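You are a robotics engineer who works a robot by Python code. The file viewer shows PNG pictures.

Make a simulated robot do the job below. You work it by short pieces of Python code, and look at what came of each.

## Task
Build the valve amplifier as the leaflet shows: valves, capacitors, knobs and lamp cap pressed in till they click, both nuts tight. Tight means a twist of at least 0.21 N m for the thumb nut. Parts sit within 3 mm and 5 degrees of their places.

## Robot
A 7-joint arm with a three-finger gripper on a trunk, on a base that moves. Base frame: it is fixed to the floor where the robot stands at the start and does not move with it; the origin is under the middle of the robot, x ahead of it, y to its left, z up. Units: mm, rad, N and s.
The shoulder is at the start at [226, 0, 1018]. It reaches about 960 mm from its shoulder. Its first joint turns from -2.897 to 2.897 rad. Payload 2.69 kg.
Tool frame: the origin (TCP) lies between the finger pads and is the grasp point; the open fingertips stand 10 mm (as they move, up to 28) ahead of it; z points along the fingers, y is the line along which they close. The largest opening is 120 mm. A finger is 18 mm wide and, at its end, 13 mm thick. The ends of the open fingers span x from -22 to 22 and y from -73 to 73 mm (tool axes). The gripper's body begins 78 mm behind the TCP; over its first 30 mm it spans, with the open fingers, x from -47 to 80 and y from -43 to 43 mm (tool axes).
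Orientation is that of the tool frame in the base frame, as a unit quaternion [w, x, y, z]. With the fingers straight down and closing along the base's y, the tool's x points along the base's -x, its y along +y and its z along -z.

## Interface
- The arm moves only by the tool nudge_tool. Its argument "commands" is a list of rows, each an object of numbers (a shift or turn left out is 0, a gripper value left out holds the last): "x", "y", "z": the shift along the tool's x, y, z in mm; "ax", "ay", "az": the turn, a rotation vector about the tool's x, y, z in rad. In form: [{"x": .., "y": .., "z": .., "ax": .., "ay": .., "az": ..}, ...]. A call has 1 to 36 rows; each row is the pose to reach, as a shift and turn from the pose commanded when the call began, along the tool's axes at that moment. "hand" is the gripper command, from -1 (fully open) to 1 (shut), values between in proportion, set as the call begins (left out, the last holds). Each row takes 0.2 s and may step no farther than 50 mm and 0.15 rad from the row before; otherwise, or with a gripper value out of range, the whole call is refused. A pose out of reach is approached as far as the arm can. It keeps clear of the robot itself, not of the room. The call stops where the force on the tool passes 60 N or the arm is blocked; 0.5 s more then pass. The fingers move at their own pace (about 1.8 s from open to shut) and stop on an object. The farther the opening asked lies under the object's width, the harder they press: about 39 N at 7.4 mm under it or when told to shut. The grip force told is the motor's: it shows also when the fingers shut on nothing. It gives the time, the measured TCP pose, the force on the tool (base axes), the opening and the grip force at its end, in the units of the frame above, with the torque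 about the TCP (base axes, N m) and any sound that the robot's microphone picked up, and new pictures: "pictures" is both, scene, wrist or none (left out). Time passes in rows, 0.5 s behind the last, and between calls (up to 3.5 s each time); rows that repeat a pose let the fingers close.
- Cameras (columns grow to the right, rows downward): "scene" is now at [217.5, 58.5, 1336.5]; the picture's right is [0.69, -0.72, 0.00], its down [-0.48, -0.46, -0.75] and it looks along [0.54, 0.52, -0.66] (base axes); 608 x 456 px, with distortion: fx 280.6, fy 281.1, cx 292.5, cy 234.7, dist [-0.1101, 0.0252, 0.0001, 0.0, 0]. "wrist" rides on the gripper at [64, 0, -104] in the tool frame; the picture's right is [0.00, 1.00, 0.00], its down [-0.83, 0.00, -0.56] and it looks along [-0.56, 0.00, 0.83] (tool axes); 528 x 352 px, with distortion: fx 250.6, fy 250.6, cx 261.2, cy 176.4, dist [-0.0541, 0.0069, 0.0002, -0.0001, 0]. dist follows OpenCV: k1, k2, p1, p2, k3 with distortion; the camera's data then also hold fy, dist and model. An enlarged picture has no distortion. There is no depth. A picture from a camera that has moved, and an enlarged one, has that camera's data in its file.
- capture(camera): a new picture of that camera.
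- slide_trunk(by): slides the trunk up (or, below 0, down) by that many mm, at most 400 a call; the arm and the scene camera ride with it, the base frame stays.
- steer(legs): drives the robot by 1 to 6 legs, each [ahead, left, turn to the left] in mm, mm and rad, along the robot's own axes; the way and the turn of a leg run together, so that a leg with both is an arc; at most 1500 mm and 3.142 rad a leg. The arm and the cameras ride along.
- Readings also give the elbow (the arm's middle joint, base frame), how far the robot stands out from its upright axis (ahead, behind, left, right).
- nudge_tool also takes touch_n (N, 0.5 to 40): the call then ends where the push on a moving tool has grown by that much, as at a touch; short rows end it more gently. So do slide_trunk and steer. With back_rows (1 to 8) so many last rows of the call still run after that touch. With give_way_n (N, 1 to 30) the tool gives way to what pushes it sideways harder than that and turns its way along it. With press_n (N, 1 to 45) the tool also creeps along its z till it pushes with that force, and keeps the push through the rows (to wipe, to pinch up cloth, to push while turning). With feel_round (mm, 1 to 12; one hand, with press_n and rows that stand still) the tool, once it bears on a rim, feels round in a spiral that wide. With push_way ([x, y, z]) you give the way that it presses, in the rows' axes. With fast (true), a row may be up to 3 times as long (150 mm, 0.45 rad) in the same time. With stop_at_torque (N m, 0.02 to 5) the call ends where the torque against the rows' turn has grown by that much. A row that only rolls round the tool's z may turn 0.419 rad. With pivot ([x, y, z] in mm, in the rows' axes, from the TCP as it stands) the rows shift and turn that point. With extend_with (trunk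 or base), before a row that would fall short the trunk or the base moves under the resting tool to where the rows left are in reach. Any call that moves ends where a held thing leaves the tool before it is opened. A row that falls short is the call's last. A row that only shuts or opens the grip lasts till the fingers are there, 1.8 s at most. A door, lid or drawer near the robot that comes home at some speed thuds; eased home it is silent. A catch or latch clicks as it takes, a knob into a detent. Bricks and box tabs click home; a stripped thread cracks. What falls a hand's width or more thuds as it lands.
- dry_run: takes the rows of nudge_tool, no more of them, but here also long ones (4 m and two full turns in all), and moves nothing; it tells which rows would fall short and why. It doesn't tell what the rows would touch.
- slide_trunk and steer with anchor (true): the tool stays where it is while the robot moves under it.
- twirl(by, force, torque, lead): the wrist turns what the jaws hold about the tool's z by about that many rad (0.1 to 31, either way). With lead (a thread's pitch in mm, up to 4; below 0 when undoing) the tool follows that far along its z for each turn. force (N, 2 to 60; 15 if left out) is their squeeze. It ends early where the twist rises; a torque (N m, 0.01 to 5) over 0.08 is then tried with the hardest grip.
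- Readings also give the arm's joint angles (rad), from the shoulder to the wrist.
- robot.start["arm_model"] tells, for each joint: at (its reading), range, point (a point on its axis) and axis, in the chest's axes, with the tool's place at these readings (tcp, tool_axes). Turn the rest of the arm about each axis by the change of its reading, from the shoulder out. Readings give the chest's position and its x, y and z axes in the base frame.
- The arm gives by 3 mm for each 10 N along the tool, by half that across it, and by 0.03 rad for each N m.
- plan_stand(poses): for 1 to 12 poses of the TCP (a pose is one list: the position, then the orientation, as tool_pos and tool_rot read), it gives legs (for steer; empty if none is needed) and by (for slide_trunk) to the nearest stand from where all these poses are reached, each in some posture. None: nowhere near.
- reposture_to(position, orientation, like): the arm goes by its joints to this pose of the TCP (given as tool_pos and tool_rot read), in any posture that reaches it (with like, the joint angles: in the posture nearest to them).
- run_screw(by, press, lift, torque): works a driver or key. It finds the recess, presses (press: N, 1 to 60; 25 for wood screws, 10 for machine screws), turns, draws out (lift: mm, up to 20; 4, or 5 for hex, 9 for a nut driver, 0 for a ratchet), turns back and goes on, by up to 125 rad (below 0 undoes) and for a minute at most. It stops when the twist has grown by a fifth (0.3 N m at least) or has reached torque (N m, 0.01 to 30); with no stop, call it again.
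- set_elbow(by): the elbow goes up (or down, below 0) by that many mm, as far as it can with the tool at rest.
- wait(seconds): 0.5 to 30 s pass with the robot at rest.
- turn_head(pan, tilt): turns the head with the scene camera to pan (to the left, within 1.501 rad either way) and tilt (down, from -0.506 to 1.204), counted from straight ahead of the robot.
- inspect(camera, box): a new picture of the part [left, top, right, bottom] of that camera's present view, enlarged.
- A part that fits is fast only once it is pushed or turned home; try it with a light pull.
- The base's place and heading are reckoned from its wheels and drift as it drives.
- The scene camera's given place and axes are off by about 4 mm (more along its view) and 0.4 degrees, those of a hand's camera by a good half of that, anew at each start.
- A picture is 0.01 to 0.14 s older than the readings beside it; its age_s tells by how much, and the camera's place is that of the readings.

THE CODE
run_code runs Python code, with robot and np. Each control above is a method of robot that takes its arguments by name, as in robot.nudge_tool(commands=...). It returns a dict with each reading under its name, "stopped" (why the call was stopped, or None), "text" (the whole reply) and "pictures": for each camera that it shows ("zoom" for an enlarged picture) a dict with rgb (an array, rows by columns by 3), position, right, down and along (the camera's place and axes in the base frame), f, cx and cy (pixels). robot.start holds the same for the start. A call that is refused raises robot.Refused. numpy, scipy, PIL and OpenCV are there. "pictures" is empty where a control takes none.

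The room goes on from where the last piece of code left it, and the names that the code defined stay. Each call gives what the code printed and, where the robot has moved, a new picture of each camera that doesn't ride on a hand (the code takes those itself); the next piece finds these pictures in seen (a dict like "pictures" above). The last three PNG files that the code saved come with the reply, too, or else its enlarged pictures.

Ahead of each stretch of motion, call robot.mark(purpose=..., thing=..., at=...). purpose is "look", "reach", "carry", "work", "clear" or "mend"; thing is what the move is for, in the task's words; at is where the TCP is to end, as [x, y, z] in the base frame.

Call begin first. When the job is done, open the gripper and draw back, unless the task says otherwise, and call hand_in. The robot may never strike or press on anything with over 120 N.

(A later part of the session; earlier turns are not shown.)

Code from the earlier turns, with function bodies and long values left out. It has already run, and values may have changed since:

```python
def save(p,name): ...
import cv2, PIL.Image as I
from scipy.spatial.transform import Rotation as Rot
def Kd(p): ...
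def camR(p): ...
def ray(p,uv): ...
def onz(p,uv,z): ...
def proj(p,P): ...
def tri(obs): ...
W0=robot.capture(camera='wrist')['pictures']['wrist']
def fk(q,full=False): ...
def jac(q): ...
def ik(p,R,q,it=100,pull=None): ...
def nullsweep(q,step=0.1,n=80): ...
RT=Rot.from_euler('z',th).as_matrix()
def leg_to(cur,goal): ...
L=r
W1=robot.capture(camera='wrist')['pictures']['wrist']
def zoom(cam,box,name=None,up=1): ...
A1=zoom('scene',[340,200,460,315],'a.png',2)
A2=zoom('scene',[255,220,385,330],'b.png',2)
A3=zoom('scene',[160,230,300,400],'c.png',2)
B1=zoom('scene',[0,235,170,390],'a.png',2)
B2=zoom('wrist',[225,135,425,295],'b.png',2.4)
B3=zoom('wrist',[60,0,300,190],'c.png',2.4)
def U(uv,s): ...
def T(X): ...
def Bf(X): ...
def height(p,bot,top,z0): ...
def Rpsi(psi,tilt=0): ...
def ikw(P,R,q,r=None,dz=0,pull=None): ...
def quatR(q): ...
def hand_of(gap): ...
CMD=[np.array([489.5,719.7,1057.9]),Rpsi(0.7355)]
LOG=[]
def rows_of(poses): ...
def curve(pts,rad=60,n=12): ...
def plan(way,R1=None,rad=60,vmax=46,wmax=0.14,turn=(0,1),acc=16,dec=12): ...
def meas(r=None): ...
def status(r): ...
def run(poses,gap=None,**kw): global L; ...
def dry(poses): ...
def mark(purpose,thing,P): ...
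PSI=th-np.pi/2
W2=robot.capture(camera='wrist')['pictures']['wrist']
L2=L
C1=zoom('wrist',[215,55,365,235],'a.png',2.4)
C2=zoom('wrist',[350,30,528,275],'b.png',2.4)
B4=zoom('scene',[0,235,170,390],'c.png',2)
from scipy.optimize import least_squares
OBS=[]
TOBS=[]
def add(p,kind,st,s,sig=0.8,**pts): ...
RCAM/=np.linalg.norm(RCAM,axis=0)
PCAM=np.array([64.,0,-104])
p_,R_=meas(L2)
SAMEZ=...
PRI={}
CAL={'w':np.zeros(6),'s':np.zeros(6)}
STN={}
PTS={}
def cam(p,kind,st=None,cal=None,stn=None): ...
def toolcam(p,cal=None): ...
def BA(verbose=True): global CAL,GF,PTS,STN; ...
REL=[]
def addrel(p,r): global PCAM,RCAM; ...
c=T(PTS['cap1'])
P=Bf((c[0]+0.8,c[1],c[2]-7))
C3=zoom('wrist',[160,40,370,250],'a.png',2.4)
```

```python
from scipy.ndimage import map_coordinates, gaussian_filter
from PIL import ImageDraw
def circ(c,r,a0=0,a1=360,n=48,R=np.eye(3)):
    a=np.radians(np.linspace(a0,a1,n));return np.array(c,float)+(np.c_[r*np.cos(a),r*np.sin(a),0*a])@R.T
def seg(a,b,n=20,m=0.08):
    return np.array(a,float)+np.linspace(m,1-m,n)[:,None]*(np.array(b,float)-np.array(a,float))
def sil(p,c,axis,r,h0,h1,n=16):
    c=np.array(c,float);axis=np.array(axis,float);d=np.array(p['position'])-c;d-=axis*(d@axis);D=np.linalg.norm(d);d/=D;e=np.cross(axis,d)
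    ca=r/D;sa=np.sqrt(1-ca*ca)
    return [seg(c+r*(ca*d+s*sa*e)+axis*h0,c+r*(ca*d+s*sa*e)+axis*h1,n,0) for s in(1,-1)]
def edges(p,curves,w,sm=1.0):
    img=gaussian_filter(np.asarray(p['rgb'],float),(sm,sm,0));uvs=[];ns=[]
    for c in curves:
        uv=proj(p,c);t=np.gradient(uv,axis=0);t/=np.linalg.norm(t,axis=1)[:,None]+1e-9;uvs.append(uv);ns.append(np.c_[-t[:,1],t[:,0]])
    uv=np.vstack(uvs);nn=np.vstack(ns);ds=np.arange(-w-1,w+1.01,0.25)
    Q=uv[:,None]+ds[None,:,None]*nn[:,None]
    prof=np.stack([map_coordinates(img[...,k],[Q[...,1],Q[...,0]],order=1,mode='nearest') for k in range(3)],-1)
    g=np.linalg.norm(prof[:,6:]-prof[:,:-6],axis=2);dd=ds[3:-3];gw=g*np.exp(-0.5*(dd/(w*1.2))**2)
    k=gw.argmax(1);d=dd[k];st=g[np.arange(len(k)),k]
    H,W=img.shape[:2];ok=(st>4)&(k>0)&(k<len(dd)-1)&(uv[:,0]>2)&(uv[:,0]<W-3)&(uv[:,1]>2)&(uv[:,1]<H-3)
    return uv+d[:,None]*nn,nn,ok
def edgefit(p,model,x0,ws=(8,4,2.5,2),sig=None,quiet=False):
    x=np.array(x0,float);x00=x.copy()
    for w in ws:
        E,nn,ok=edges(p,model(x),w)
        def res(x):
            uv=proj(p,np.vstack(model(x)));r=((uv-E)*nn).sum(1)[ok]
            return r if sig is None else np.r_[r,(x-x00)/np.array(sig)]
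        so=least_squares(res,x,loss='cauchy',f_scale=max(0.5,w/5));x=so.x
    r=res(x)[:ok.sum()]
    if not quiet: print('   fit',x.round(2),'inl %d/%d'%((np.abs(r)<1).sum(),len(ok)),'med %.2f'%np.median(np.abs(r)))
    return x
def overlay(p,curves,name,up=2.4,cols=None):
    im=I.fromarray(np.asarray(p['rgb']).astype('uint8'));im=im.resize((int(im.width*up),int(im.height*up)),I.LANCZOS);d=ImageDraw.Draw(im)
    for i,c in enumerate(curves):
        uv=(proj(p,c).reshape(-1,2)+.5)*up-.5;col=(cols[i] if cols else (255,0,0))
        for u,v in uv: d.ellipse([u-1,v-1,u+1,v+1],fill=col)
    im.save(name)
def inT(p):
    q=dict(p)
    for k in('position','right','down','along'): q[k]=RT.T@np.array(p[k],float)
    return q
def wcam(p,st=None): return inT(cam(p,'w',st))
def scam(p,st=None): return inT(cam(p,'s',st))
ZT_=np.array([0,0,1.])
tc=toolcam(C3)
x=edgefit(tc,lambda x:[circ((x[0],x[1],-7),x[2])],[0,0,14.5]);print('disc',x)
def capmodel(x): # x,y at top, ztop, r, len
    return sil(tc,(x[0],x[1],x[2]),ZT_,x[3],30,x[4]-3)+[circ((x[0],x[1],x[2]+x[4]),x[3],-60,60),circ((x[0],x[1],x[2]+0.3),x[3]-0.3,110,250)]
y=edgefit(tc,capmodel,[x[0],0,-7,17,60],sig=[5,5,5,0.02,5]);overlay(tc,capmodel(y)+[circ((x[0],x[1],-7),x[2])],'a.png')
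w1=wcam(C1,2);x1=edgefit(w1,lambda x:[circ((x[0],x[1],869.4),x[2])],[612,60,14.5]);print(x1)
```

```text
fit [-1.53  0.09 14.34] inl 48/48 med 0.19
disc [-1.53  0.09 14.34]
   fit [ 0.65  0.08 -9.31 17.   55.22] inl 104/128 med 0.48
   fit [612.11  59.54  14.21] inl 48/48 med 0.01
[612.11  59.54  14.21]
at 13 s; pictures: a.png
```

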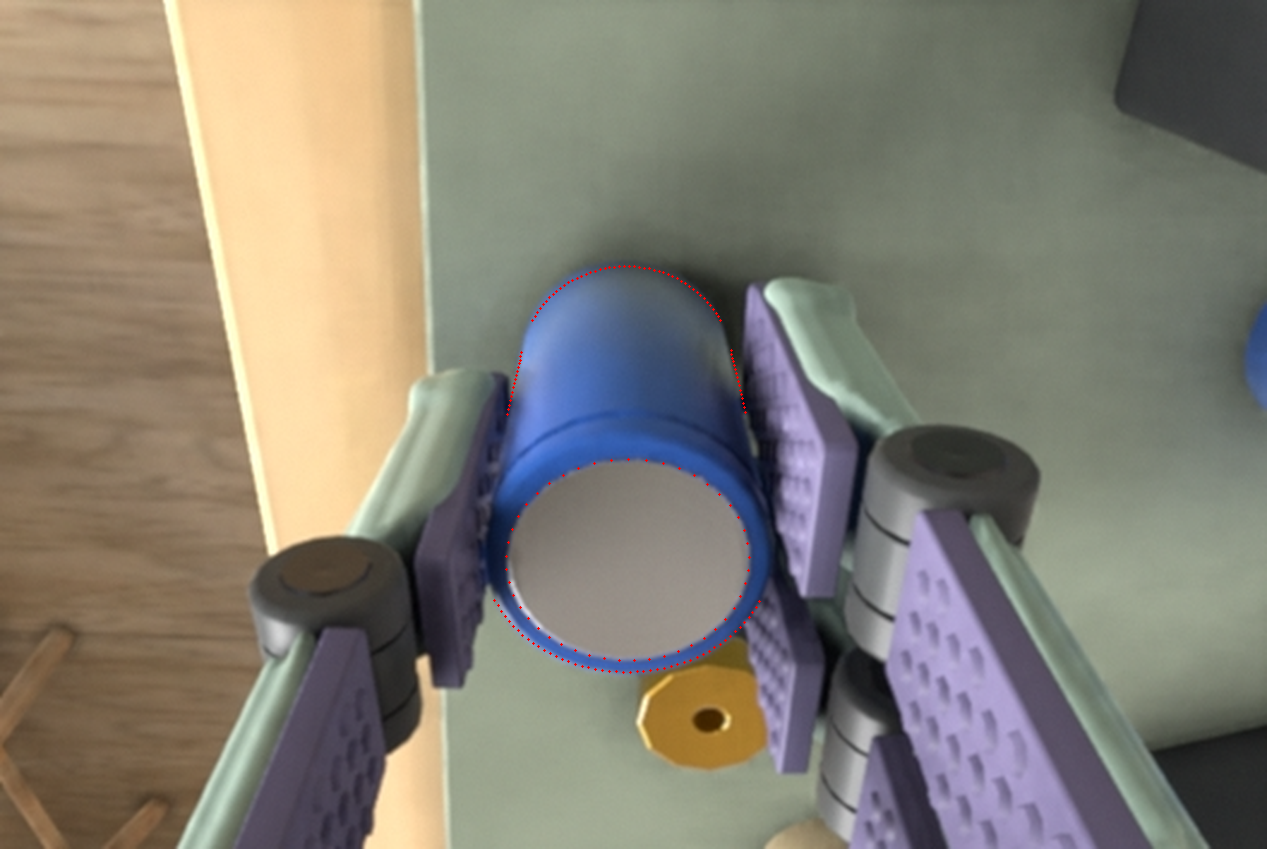

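```python
add(C3,'w',3,2.4,nutR=(710,719))
PRI['captop']=lambda p:(p['cap1'][2]-871.5)/1.5
BA()
def BT(*a): return Bf(np.array(a,float))
rg=T(PTS['ringR']);P=BT(rg[0],rg[1]-35,rg[2]+47+65)
c=T(CMD[0])
ps=plan([BT(c[0],c[1],960),BT(790,390,1025),BT(975,590,1005),P],Rpsi(PSI),rad=110);print(len(ps));dry(ps)
mark('carry','capacitor',P)
r=run(ps)
W4=robot.capture(camera='wrist')['pictures']['wrist'];I.fromarray(W4['rgb']).resize((1056,704),I.LANCZOS).save('a.png');addrel(W4,L)
D1=zoom('wrist',[150,0,380,170],'b.png',2.4)
D2=zoom('wrist',[0,0,260,200],'c.png',2.4)
```

```text
cal w [-0.38 -0.39 -1.33  2.89 -3.37 -1.33] +- [0.45 1.05 1.23 2.7  2.39 1.89]
cal s [ 1.45 -3.18  4.82  2.28  0.15 -0.63] +- [1.69 1.79 1.94 2.74 2.6  2.13]
finger [ 8.84 13.01 23.09  0.3 ] rms 0.36491626559635154 0.2380895263769375
C [931.6 722.2 856.5] [2.6 3.9 3.5]
FL [869.  802.4 856.5] [2.1 4.3 3.5]
FR [869.6 641.9 856.5] [2.3 3.  3.5]
L1 [931.5 827.6 856.5] [2.4 4.8 3.5]
L2 [932.  776.4 856.5] [2.5 4.4 3.5]
R1 [932.6 616.6 856.5] [2.8 3.  3.5]
R2 [932.  667.8 856.5] [2.7 3.5 3.5]
cap1 [612.6  60.8 870.9] [0.8 1.2 1.3]
cap2 [732.8  70.7 870.9] [1.3 1.1 1.4]
knobR [664.1 -60.7 833.2] [2.9 3.2 4.1]
lamp [845.7 720.9 855.5] [2.  3.5 3.4]
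matBL [891.6 491.1 808.9] [4.3 2.6 6.1]
nutL [701.4 409.3 822.5] [1.1 0.9 2.1]
nutR [632.7  -8.6 822.5] [1.2 1.8 2.1]
pc1 [856.1 288.6 814.6] [2.1 0.8 2.3]
pc2 [799.2 290.9 814.6] [1.8 0.8 2.3]
pc3 [843.2 -32.9 814.6] [2.7 1.7 2.3]
pc4 [785.7 -29.9 814.6] [2.3 1.8 2.3]
ph0 [828.3 276.6 814.6] [2.  0.8 2.3]
ph1 [815.2 -19.2 814.6] [2.4 1.7 2.3]
ringL [1007.6  786.7  855. ] [3.8 5.8 4.6]
ringR [1008.3  658.1  855. ] [4.2 4.5 4.6]
rodR [934.1 573.7 921.8] [5.8 5.1 6. ]
sp1 [ 829.  -111.5  862.5] [5.5 3.3 4.1]
sp2 [ 738.1 -109.1  862.5] [4.4 3.6 4.1]
tone [848.2 583.4 856.2] [2.5 2.7 3.9]
20
every row is in reach
t 17.6 T [1007.7  621.9  968.2] meas-cmd [-0.5 -1.2  1.2] rot mrad [ 2.  1. -1.] F [ 0.4  0.7 -1.6] M [-0.    0.04  0.01] gap 33.6 grip 38.7 stop None
  q [-0.438, 1.791, 1.374, 1.168, -1.698, -1.838, 1.161] trunk [-595.0, 18.0] elbowT [ 675.  729. 1103.]
  >> joints allow a turn about the tool's z of: [1.745, -4.189]
at 18 s; pictures: scene, a.png, b.png, c.png
```

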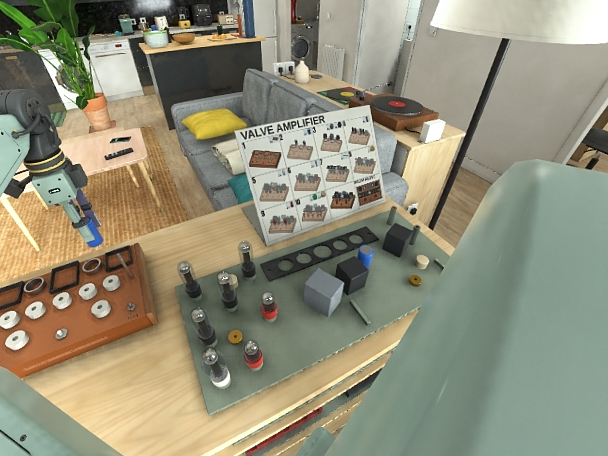

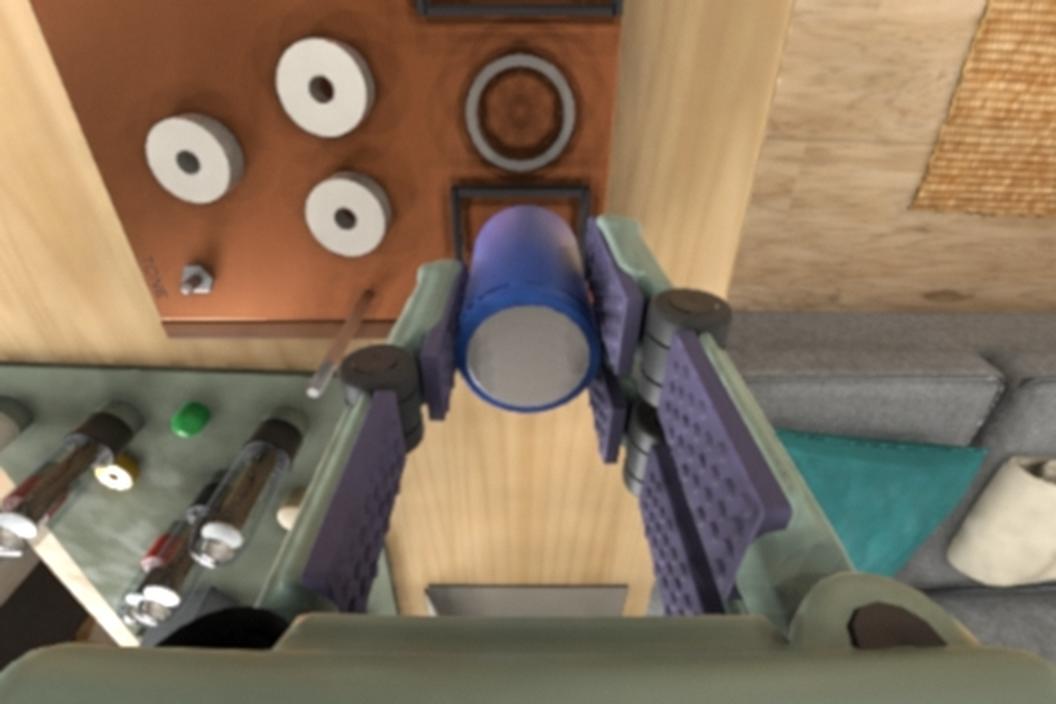

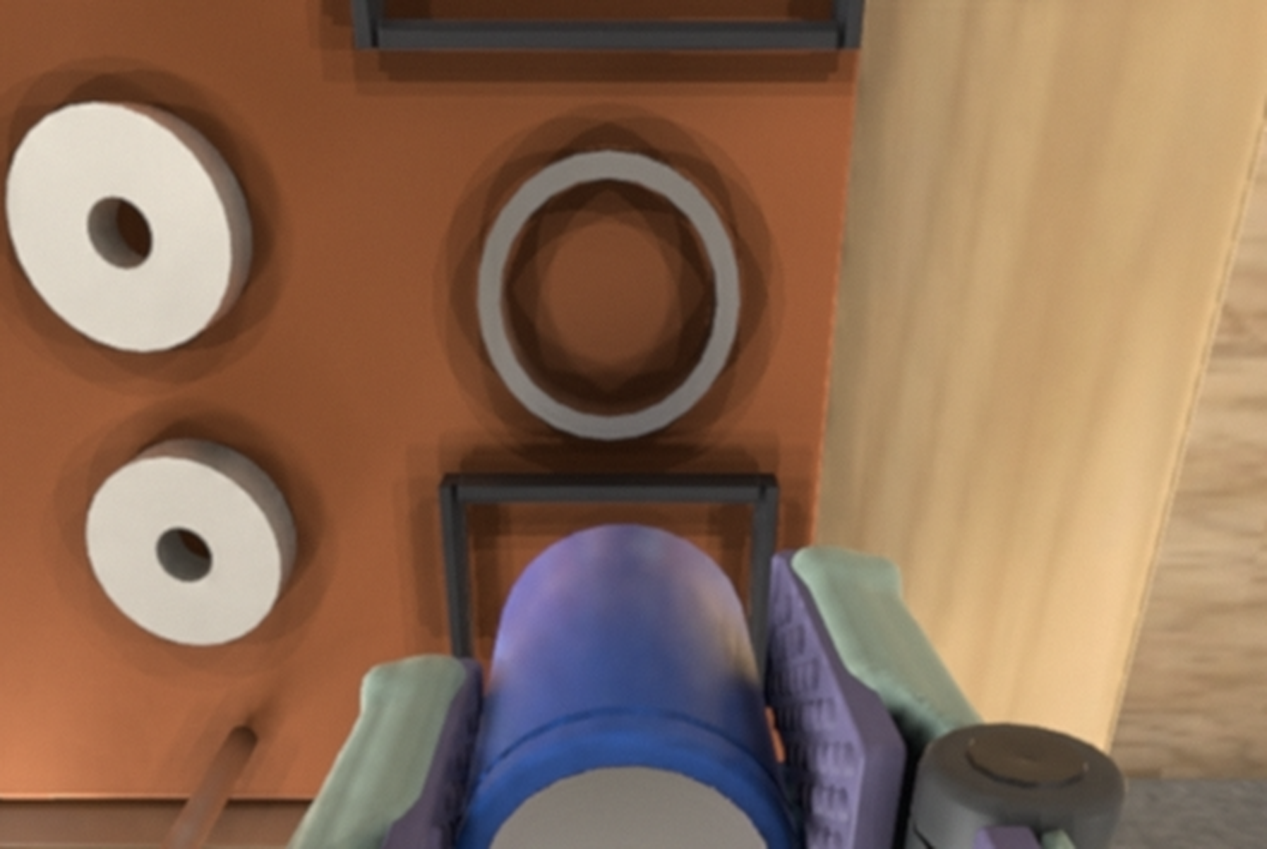

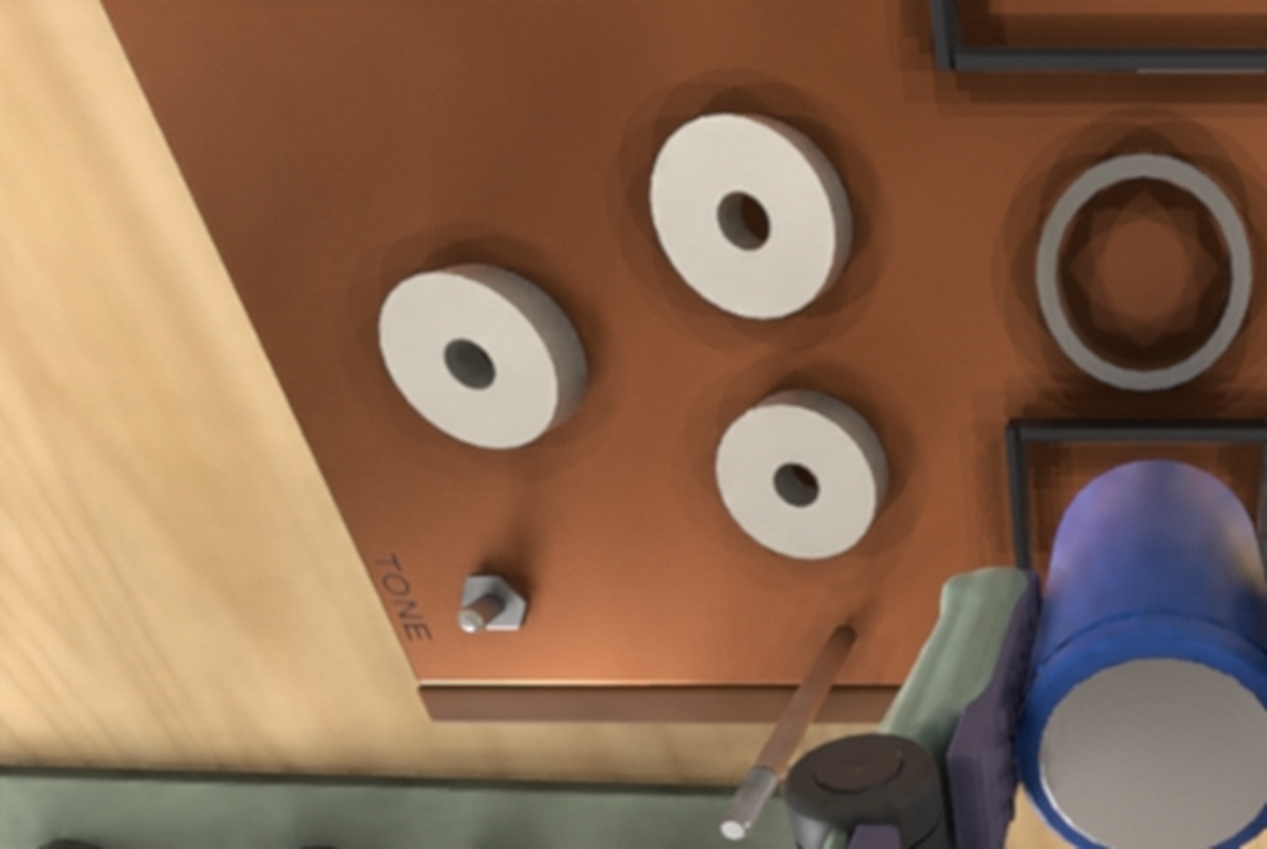

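```python
def cobs(p,kind,st,name,uv=None,s=2.4,r=5,z=None,arc=(0,360),sig=0.4,ws=(5,3,2),fixr=False):
    c=inT(cam(p,kind,st));z=T(PTS[name])[2] if z is None else z
    old=[i for i,o in enumerate(OBS) if o[0] is p and o[3]==name]
    if uv is not None: X=onz(c,U(uv,s),z)
    elif old: X=onz(c,OBS[old[0]][4],z)
    else: X=T(PTS[name])
    x=edgefit(c,lambda x:[circ((x[0],x[1],z),x[2],*arc)],[X[0],X[1],r],ws=ws,quiet=True,sig=[50,50,0.01 if fixr else 5])
    for i in old[::-1]: OBS.pop(i)
    OBS.append((p,kind,st,name,proj(c,(x[0],x[1],z)),sig));print(name,kind,st,x.round(2),round(z,1));return x
cobs(D1,'w',4,'ringR',(608,293),r=21.5);cobs(D1,'w',4,'ringR',(608,293),r=17.5)
for n,uv in dict(R2=(743,221),R1=(796,484),FR=(469,364)).items(): cobs(D2,'w',4,n,uv,r=4.7)
add(D2,'w',4,2.4,rodR=(734,829),tone=(470,622),rodRb=(846,634))
add(B4,'s',2,2,rodRb=(925,226));add(B2,'w',1,2.4,rodRb=(319,421))
for p,k,st in((B1,'s',1),(B4,'s',2),(B2,'w',1)):
    for n in('L1','L2','C','R2','R1','FR','FL'):
        if any(o[0] is p and o[3]==n for o in OBS): cobs(p,k,st,n,r=4.7,ws=(3,2,1.5))
    for n in('ringL','ringR'):
        if any(o[0] is p and o[3]==n for o in OBS): cobs(p,k,st,n,r=17.7,ws=(2.5,2,1.5))
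BA()
```

```text
ringR w 4 [1003.93  655.02   21.43] 855.0
ringR w 4 [1003.95  655.05   17.65] 855.0
R2 w 4 [926.56 665.43   4.92] 856.5
R1 w 4 [926.48 613.54   4.87] 856.5
FR w 4 [863.39 639.05   4.91] 856.5
L1 s 1 [931.32 827.56   4.91] 856.5
L2 s 1 [931.63 776.38   4.96] 856.5
C s 1 [931.78 722.15   4.9 ] 856.5
R1 s 1 [932.22 616.68   4.91] 856.5
FR s 1 [869.75 641.75   4.93] 856.5
FL s 1 [869.02 802.35   4.94] 856.5
ringL s 1 [1008.55  786.98   17.48] 855.0
L1 s 2 [931.09 827.45   4.92] 856.5
L2 s 2 [931.31 776.3    4.93] 856.5
C s 2 [931.57 722.15   4.9 ] 856.5
R2 s 2 [931.8  667.93   4.92] 856.5
R1 s 2 [932.14 616.7    4.88] 856.5
FR s 2 [869.56 641.68   4.95] 856.5
FL s 2 [868.79 802.24   4.95] 856.5
ringL s 2 [1008.31  786.87   17.48] 855.0
ringR s 2 [1009.03  658.26   17.5 ] 855.0
L1 w 1 [931.58 828.06   4.49] 856.5
L2 w 1 [931.85 776.8    4.52] 856.5
C w 1 [932.07 722.41   4.55] 856.5
R2 w 1 [932.16 667.98   4.59] 856.5
R1 w 1 [932.48 616.5    4.61] 856.5
FR w 1 [869.69 641.72   4.65] 856.5
ringL w 1 [1009.18  787.5    17.06] 855.0
ringR w 1 [1009.6   658.28   17.17] 855.0
cal w [-0.24 -0.77 -1.59  2.58 -2.37 -2.54] +- [0.41 0.95 1.18 2.19 1.79 1.6 ]
cal s [ 1.11 -3.26  5.47  2.21  0.1  -0.09] +- [1.45 1.62 1.36 2.46 2.28 1.61]
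finger [ 8.86 13.03 23.57  0.34] rms 0.34688917003115993 0.2509758456225539
C [928.  719.7 860.4] [0.8 0.8 1.6]
FL [865.8 799.2 860.4] [0.8 0.9 1.6]
FR [866.5 640.  860.4] [0.7 0.6 1.6]
L1 [927.6 824.2 860.4] [0.9 1.  1.6]
L2 [927.8 773.5 860.4] [0.8 0.9 1.6]
R1 [928.4 615.1 860.5] [0.6 0.6 1.6]
R2 [928.3 666.  860.4] [0.7 0.7 1.6]
cap1 [612.8  61.4 871.1] [0.7 0.9 1.3]
cap2 [732.9  71.4 871.1] [1.1 0.8 1.3]
knobR [664.6 -60.5 832.8] [2.8 3.  4. ]
lamp [843.3 718.9 858.8] [1.2 1.7 2.3]
matBL [889.9 491.  811.1] [3.9 2.2 5.7]
nutL [701.2 409.5 823.3] [0.8 0.6 1.9]
nutR [632.9  -7.5 823.3] [0.9 1.3 1.9]
pc1 [855.7 289.1 815.4] [1.5 0.6 1.8]
pc2 [799.  291.4 815.4] [1.3 0.6 1.8]
pc3 [842.7 -31.6 815.4] [1.8 1.3 1.8]
pc4 [785.3 -28.7 815.4] [1.6 1.3 1.8]
ph0 [828.  277.1 815.4] [1.4 0.6 1.8]
ph1 [814.8 -18.  815.4] [1.7 1.2 1.8]
ringL [1003.6  783.6  859.5] [0.8 1.1 1.7]
ringR [1004.3  656.1  859.5] [0.7 0.7 1.7]
rodR [928.3 572.  926.7] [0.6 0.6 1.5]
rodRb [928.6 572.2 847. ] [0.7 0.7 1.7]
sp1 [ 827.9 -109.2  863.8] [5.1 3.  3.8]
sp2 [ 737.4 -106.9  863.8] [4.  3.3 3.9]
tone [844.8 582.  860.7] [0.7 0.6 1.6]
at 18 s; pictures: none, as the robot has not moved
```

```python
def tool_of(p,XT,st=None):
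    # a table-frame point, as seen in picture p, in tool axes
    c=wcam(p,st);Xc=camR(c).T@(np.array(XT)-c['position']);t=toolcam(p);return camR(t)@Xc+t['position']
def cmd_from_tool(d): return CMD[0]+CMD[1]@np.array(d,float)
rt=tool_of(D1,T(PTS['ringR']),4);print(rt)
tc=toolcam(D1);x=edgefit(tc,lambda x:[circ((x[0],x[1],rt[2]),x[2])],[rt[0],rt[1],21.2],ws=(4,2))
P=cmd_from_tool([x[0]-0.0,x[1]-0.1,rt[2]-51-5]);print(T(P))
mark('carry','capacitor',P)
r=run(plan([P+[0,0,22],P],rad=25,vmax=25,dec=5))
E1=zoom('wrist',[195,60,330,170],'a.png',2.4);addrel(E1,L)
E2=zoom('scene',[55,215,135,285],'b.png',2)
```

```text
[ 35.37  -2.47 107.45]
   fit [35.31 -2.47 21.01] inl 48/48 med 0.01
[1005.68  658.42  915.59]
t 19.3 T [1004.8  658.2  915.4] meas-cmd [-0.9 -0.3 -0.2] rot mrad [ 2.  1. -1.] F [-0.1 -0.9 -1.1] M [-0.03  0.01  0.01] gap 33.6 grip 38.8 stop None
  q [-0.511, 1.724, 1.428, 1.21, -1.665, -1.761, 1.208] trunk [-595.0, 18.0] elbowT [ 659.  749. 1080.]
  >> joints allow a turn about the tool's z of: [1.745, -4.189]
at 19 s; pictures: scene, a.png, b.png
```

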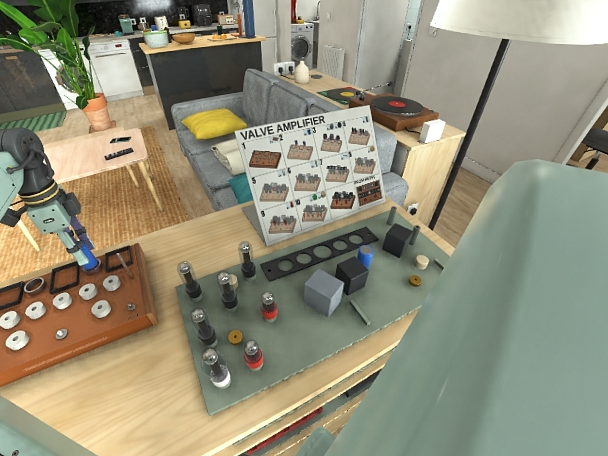

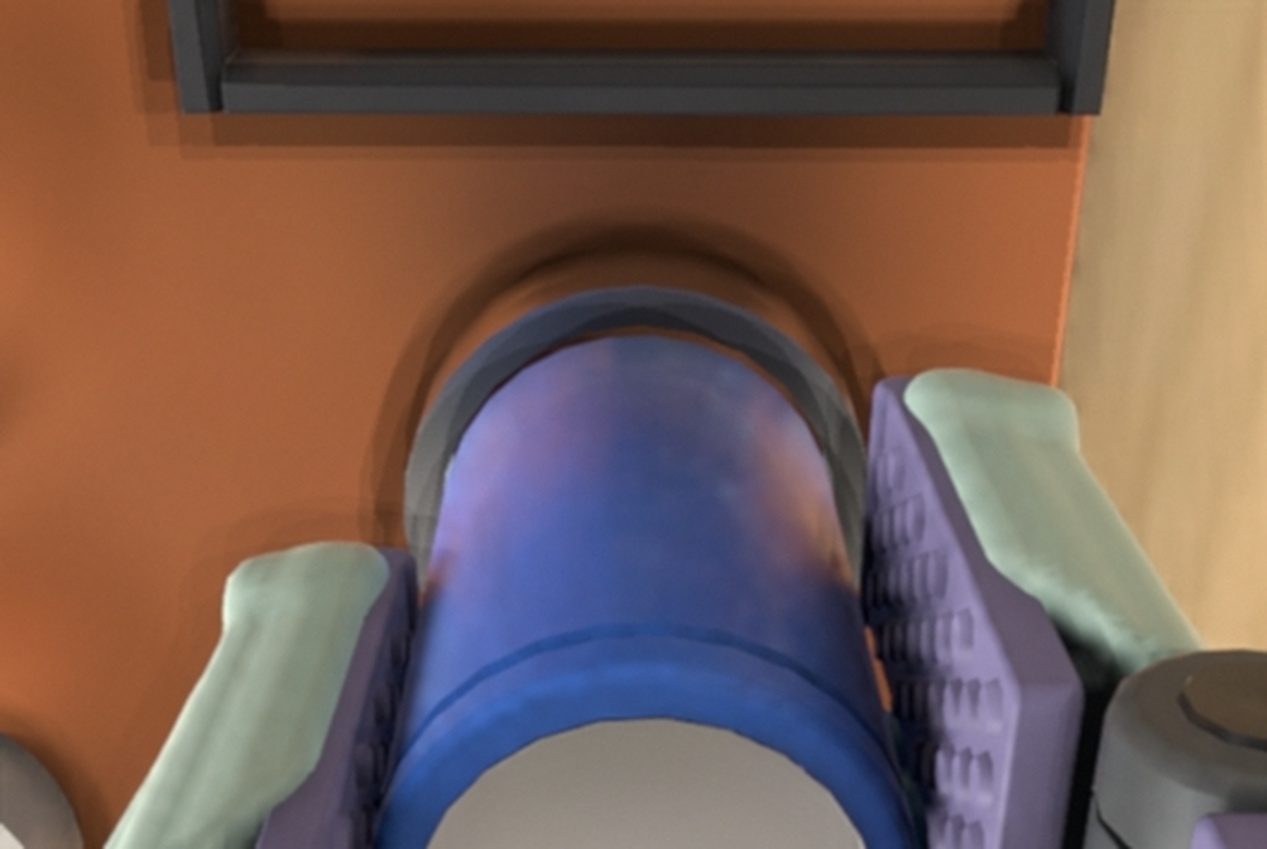

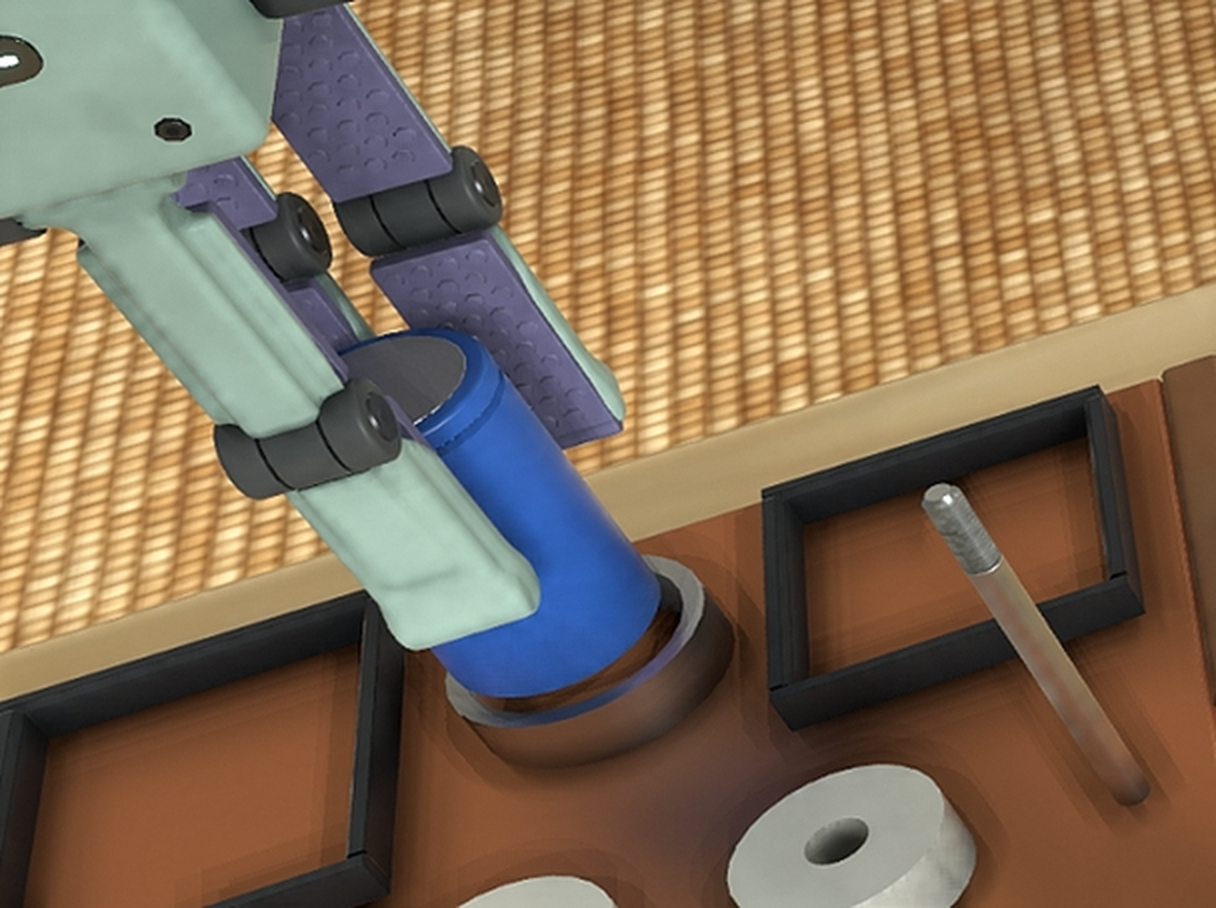

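```python
tc=toolcam(E1)
xr=edgefit(tc,lambda x:[circ((x[0],x[1],x[2]),21.0,-90,90)],[0,0,56],ws=(4,2))
xr2=edgefit(tc,lambda x:[circ((x[0],x[1],56),x[2],-90,90)],[0,0,21],ws=(4,2))
m=lambda x:[circ((x[0],x[1],x[2]),17.,-70,70)]+sil(tc,(x[0],x[1],x[2]),ZT_,17.,-15,-1)
xc=edgefit(tc,m,[0,0,47],ws=(3,2));overlay(tc,m(xc)+[circ(xr,21,-90,90)],'a.png')
sc=scam(E2,2);print(sc['position'])
xs=edgefit(sc,lambda x:[circ((x[0],x[1],859.5),17.3,170,330),circ((x[0],x[1],859.5),21,100,350)],[1004.3,656.1],ws=(4,2))
m2=lambda x:[circ((x[0],x[1],x[2]),17.,120,260)]+sil(sc,(x[0],x[1],x[2]),ZT_,17.,2,15)
xs2=edgefit(sc,m2,[xs[0],xs[1],865],ws=(5,3,2),sig=[0.02,5,5]);overlay(sc,m2(xs2)+[circ((xs[0],xs[1],859.5),21,100,350)],'b.png',2)
```

```text
fit [-0.62  0.35 54.31] inl 43/48 med 0.31
   fit [-1.32  0.37 21.22] inl 43/48 med 0.31
   fit [ 0.37  0.2  48.93] inl 48/80 med 0.14
[ 419.41  435.03 1334.92]
   fit [1003.69  655.88] inl 90/96 med 0.22
   fit [1003.69  657.19  863.7 ] inl 75/80 med 0.26
at 19 s; pictures: a.png, b.png
```

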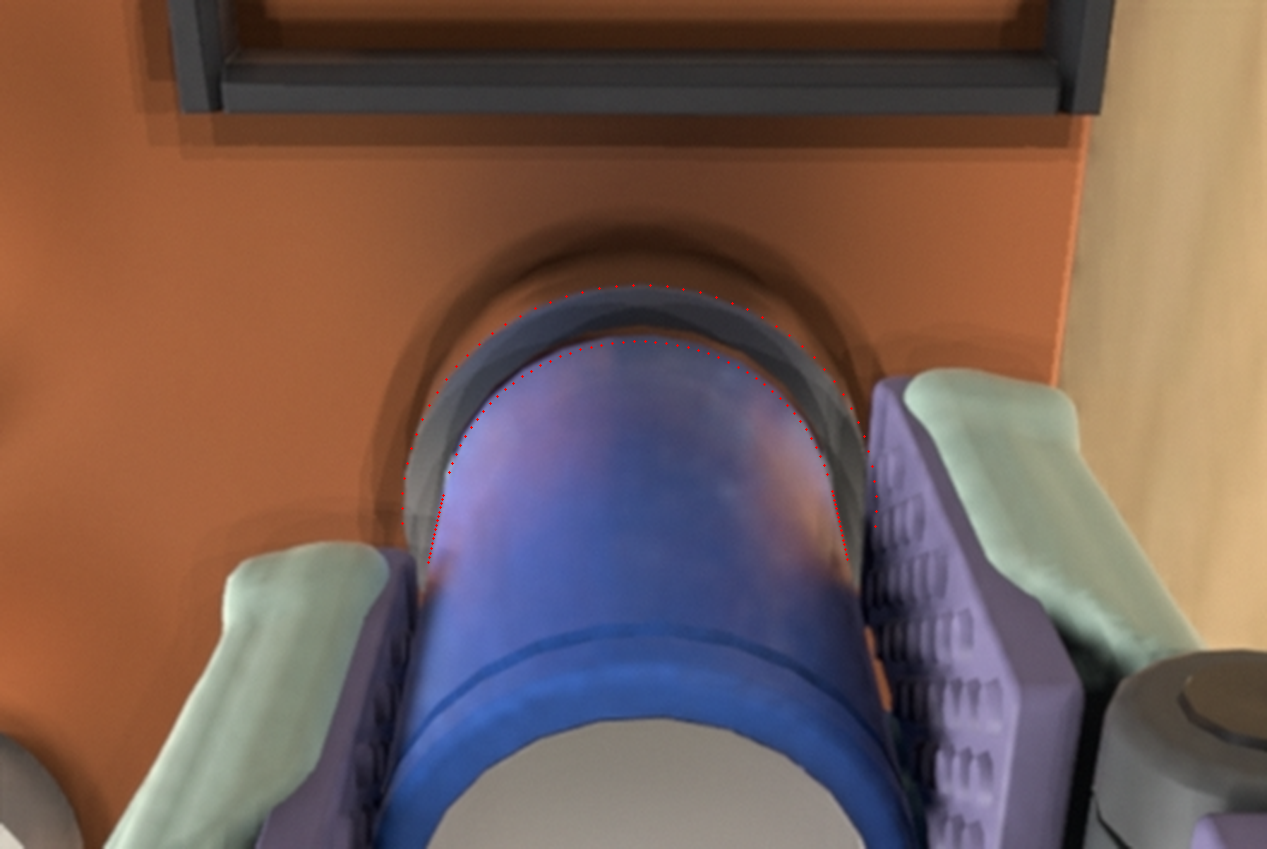

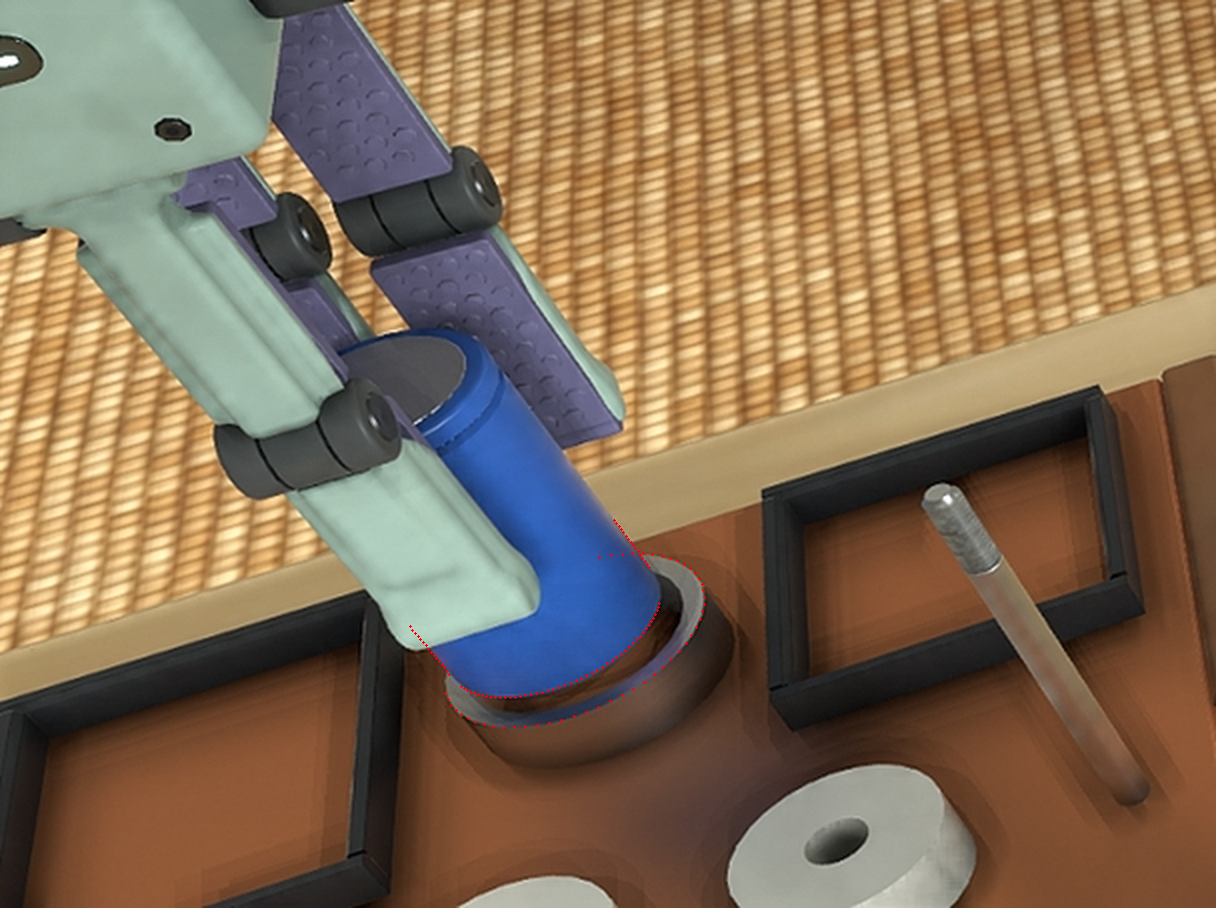

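```python
P0=cmd_from_tool([-1.3,0.15,1.5]);R=CMD[1]
ps=[(P0,R)]+[(P0-[0,0,d],R) for d in (3,6,9,12,15,18,20)]
mark('work','capacitor',ps[-1][0])
r=run(ps,touch_n=6)
E1=zoom('wrist',[195,60,330,170],'a.png',1.6)
E2=zoom('scene',[55,215,135,285],'b.png',1.4)
```

```text
t 21.4 T [1004.3  656.2  899.9] meas-cmd [0. 0. 0.] rot mrad [ 3.  2. -1.] F [-2.2  2.3  0.4] M [ 0.05  0.02 -0.04] gap 33.6 grip 39.3 stop stopped in row 8: the force on the tool changed by as much as was asked; the commanded pose now lies on the row's line, as far along as the tool got
  q [-0.513, 1.7, 1.433, 1.229, -1.642, -1.747, 1.197] trunk [-597.0, 16.0] elbowT [ 661.  754. 1070.]
  >> joints allow a turn about the tool's z of: [1.745, -4.189]
  >> heard: snap
  >> stopped in row 8: the force on the tool changed by as much as was asked; the commanded pose now lies on the row's line, as far along as the tool got
at 21 s; pictures: scene, a.png, b.png
```

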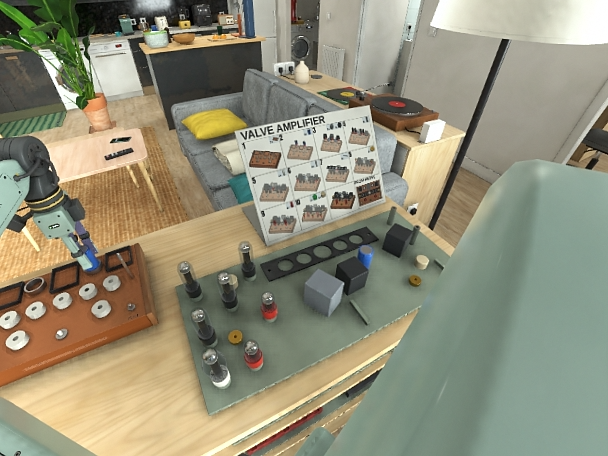

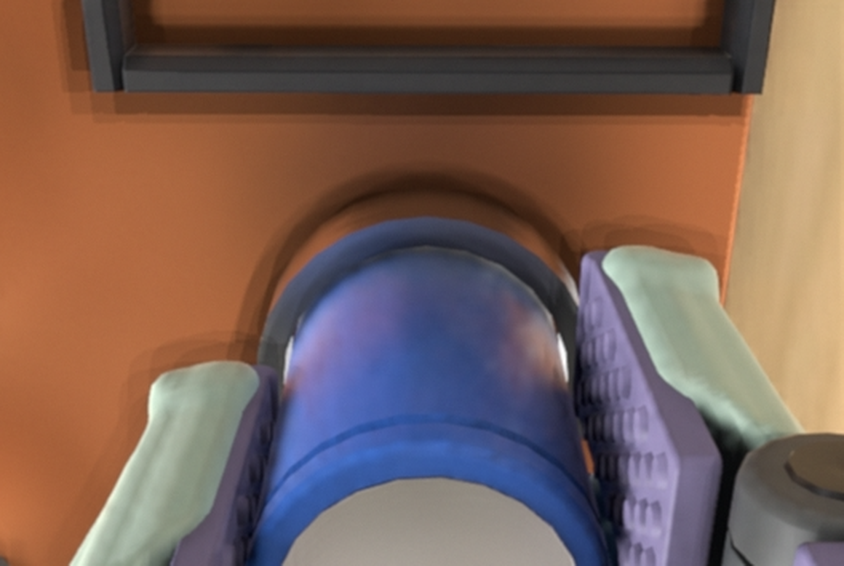

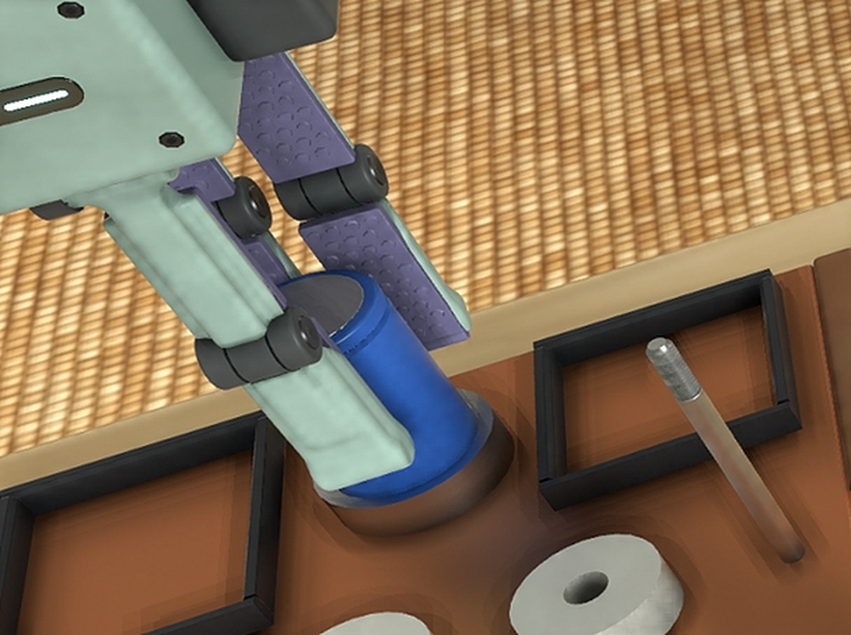

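```python
def on_line(pts,p):
    best=None
    for a,b in zip(pts[:-1],pts[1:]):
        d=b[0]-a[0];t=np.clip((p-a[0])@d/max(d@d,1e-9),0,1);x=a[0]+t*d;e=np.linalg.norm(x-p)
        if best is None or e<best[0]: best=(e,x,a[1]@Rot.from_rotvec(t*Rot.from_matrix(a[1].T@b[1]).as_rotvec()).as_matrix())
    return best[1],best[2]
def run(poses,gap=None,**kw):
    global L
    assert len(poses)<=36,len(poses)
    if gap is not None: kw['hand']=hand_of(gap)
    r=robot.nudge_tool(commands=rows_of(poses),**kw);L=r
    if 'give_way_n' in kw or 'feel_round' in kw: CMD[0]=meas(r)[0]
    elif 'press_n' in kw: CMD[0]=np.r_[poses[-1][0][:2],meas(r)[0][2]];CMD[1]=poses[-1][1]
    elif r['stopped'] is None: CMD[0],CMD[1]=np.array(poses[-1][0]),poses[-1][1]
    else: CMD[0],CMD[1]=on_line([tuple(CMD)]+list(poses),meas(r)[0])
    LOG.append({k:v for k,v in r.items() if k!='pictures'});status(r);return r
def status(r):
    p,R=meas(r);e=Rot.from_matrix(R@CMD[1].T).as_rotvec()
    print('t',r['time_s'],'T',T(p).round(1),'meas-cmd',T(p-CMD[0]).round(1),'rot',(T(e)*1000).round(),'F',T(r.get('mean force',r['wrist_force'])).round(1),'M',T(r['moment']).round(2),'gap',r['finger_gap'],'grip',r['grasp_force'],'trunk',r['trunk travel left (down, up)'][1],'q',np.round(r['joint angles'],2))
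    known=('time_s','tool_pos','tool_rot','wrist_force','moment','finger_gap','grasp_force','joint angles','elbow','trunk travel','robot x','stands out','chest ','head pan','joints allow','mean force')
    for l in r['text'].split('\n'):
        if not l.startswith(known): print('  >>',l[:230])
def dz(*ds): return [(CMD[0]+[0,0,d],CMD[1]) for d in ds]
CMD[0]=np.r_[P0[:2],899.9]
mark('work','capacitor',CMD[0])
r=run(dz(-2,-4,-4.5))
r=run(dz(3,6,6))
```

```text
t 22.1 T [1004.3  656.2  899.9] meas-cmd [-1.5 -0.9  4.5] rot [ 4.  1. -1.] F [-0.5  3.   8.7] M [ 0.07  0.14 -0.04] gap 33.6 grip 39.1 trunk 16.0 q [-0.51  1.7   1.43  1.23 -1.64 -1.75  1.2 ]
t 22.8 T [1004.3  656.2  899.9] meas-cmd [-1.5 -0.9 -1.5] rot [ 3.  2. -1.] F [-2.3  2.1 -3.3] M [ 0.09 -0.01 -0.06] gap 33.6 grip 39.2 trunk 16.0 q [-0.51  1.7   1.43  1.23 -1.64 -1.75  1.2 ]
at 23 s; pictures: scene
```

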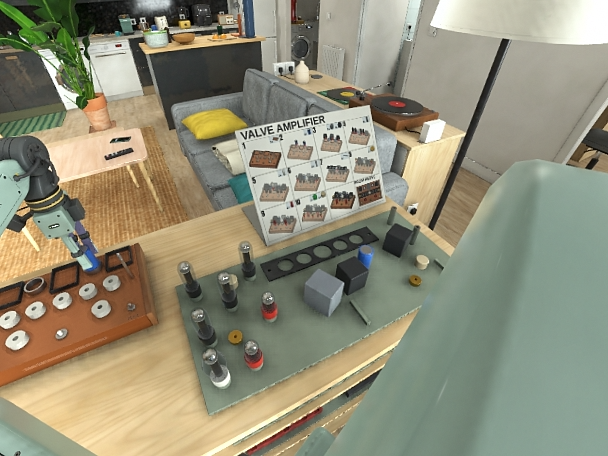

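```python
ZM=811.5
def rect(x,y,a,w,d,z):
    c,s=np.cos(a),np.sin(a);return [np.array([x+c*u-s*v,y+s*u+c*v,z]) for u,v in((-d/2,-w/2),(d/2,-w/2),(d/2,w/2),(-d/2,w/2))]
def heightT(c,bot,top,z0):
    P=onz(c,bot,z0);o,v=ray(c,top);t=(P[:2]-o[:2])@v[:2]/(v[:2]@v[:2]);return P,(o+t*v)[2]-z0
a1,a2,a3=scam(A1,1),scam(A2,1),scam(A3,1)
for n,p,b,t in [('blkA',a1,(586,446),(634,322)),('blkA',a1,(449,378),(486,256)),('blkB',a2,(832,611),(862,481)),('blkB',a2,(968,541),(1003,409)),('grey',a2,(671,791),(693,638)),('grey',a2,(469,664),(477,508)),('sp1',a1,(506,183),(543,63)),('sp2',a1,(685,332),(730,209))]:
    print(n,*heightT(p,U(b,2),U(t,2),ZM))
for n,p,pts,h in [('blkA',a1,[(554,180),(697,243),(634,322),(486,256)],58),('blkB',a2,[(887,289),(1003,409),(862,481),(742,355)],58),('grey',a2,[(586,388),(801,508),(693,638),(477,508)],69)]:
    Q=np.array([onz(p,U(a,2),ZM+h) for a in pts]);print(n,Q.mean(0),[float(round(np.linalg.norm(Q[i]-Q[i-1]),1)) for i in range(len(Q))],[float(round(np.degrees(np.arctan2(*(Q[i]-Q[i-1])[1::-1])),1)) for i in range(4)]);print(Q[:,:2].round(1).tolist())
b4=scam(B4,2)
for n,pts in dict(frR=[(764,95),(910,52),(922,131),(768,183)],frC=[(432,187),(601,137),(598,255),(413,309)],frL=[(48,317),(243,257),(218,370),(2,434)]).items():
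    Q=np.array([onz(b4,U(a,2),856) for a in pts]);print(n,Q.mean(0),[float(round(np.linalg.norm(Q[i]-Q[i-1]),1)) for i in range(len(Q))])
print(heightT(b4,U((779,197),2),U((768,183),2),847.5))
```

```text
blkA [709.39 -33.07 811.5 ] 57.37068878952027
blkA [755.22 -14.64 811.5 ] 56.50919572456121
blkB [680.81 152.14 811.5 ] 57.0268236786668
blkB [681.61 104.19 811.5 ] 57.14854035244298
grey [655.89 221.76 811.5 ] 67.63876716354821
grey [713.51 248.22 811.5 ] 67.97181519864716
sp1 [ 823.97 -104.21  811.5 ] 56.71424930100784
sp2 [ 733.07 -102.89  811.5 ] 56.49874491343894
blkA [740.62 -45.69 869.5 ] [50.0, 49.5, 48.7, 49.4] [-68.9, -158.3, 111.0, 23.2]
[[772.5, -59.6], [726.5, -77.9], [709.1, -32.4], [754.5, -13.0]]
blkB [705.81 129.65 869.5 ] [49.6, 49.2, 47.5, 49.9] [-89.1, -179.8, 91.8, 2.6]
[[731.0, 105.5], [681.8, 105.3], [680.3, 152.8], [730.2, 155.1]]
grey [693.94 213.34 880.5 ] [48.8, 63.8, 48.8, 62.6] [-65.8, -155.9, 112.7, 24.1]
[[732.8, 204.0], [674.5, 177.9], [655.7, 222.9], [712.8, 248.5]]
frR [1005.41  596.11  856.  ] [58.3, 60.0, 55.9, 60.0]
frC [1004.71  719.07  856.  ] [70.7, 61.2, 73.6, 62.3]
frL [1003.95  842.56  856.  ] [57.7, 60.6, 61.4, 63.2]
(array([975.34, 625.34, 847.5 ]), np.float64(9.39362772726281))
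at 23 s; pictures: none, as the robot has not moved
```

```python
def shot(name='a.png',up=2):
    p=robot.capture(camera='wrist')['pictures']['wrist'];addrel(p,L)
    if name: I.fromarray(p['rgb']).resize((int(528*up),int(352*up)),I.LANCZOS).save(name)
    return p
mark('clear','capacitor',CMD[0])
r=run(dz(-1.5),gap=56)
c=T(CMD[0]);P=BT(733,72,925)
mark('reach','capacitor',P)
ps=plan([BT(c[0],c[1],985),BT(800,330,1000),BT(733,100,960),P],rad=80);print(len(ps))
r=run(ps)
W5=shot('a.png')
F1=zoom('wrist',[130,0,400,180],'b.png',2.4)
```

```text
t 24.2 T [1005.8  657.1  899.2] meas-cmd [-0.   0.  -0.7] rot [-1. -6. -1.] F [-0.7  0.3  0.3] M [0.01 0.02 0.  ] gap 56.4 grip 0.0 trunk 16.0 q [-0.52  1.7   1.43  1.23 -1.64 -1.74  1.2 ]
19
t 28.5 T [731.9  73.5 926.6] meas-cmd [-1.1  1.5  1.6] rot [-2.  3. -1.] F [-0.4  0.5  0.2] M [-0.   -0.03  0.  ] gap 56.4 grip 0.1 trunk 16.0 q [ 0.46  1.87  1.51  1.58 -1.87 -1.63 -0.12]
at 28 s; pictures: scene, a.png, b.png
```

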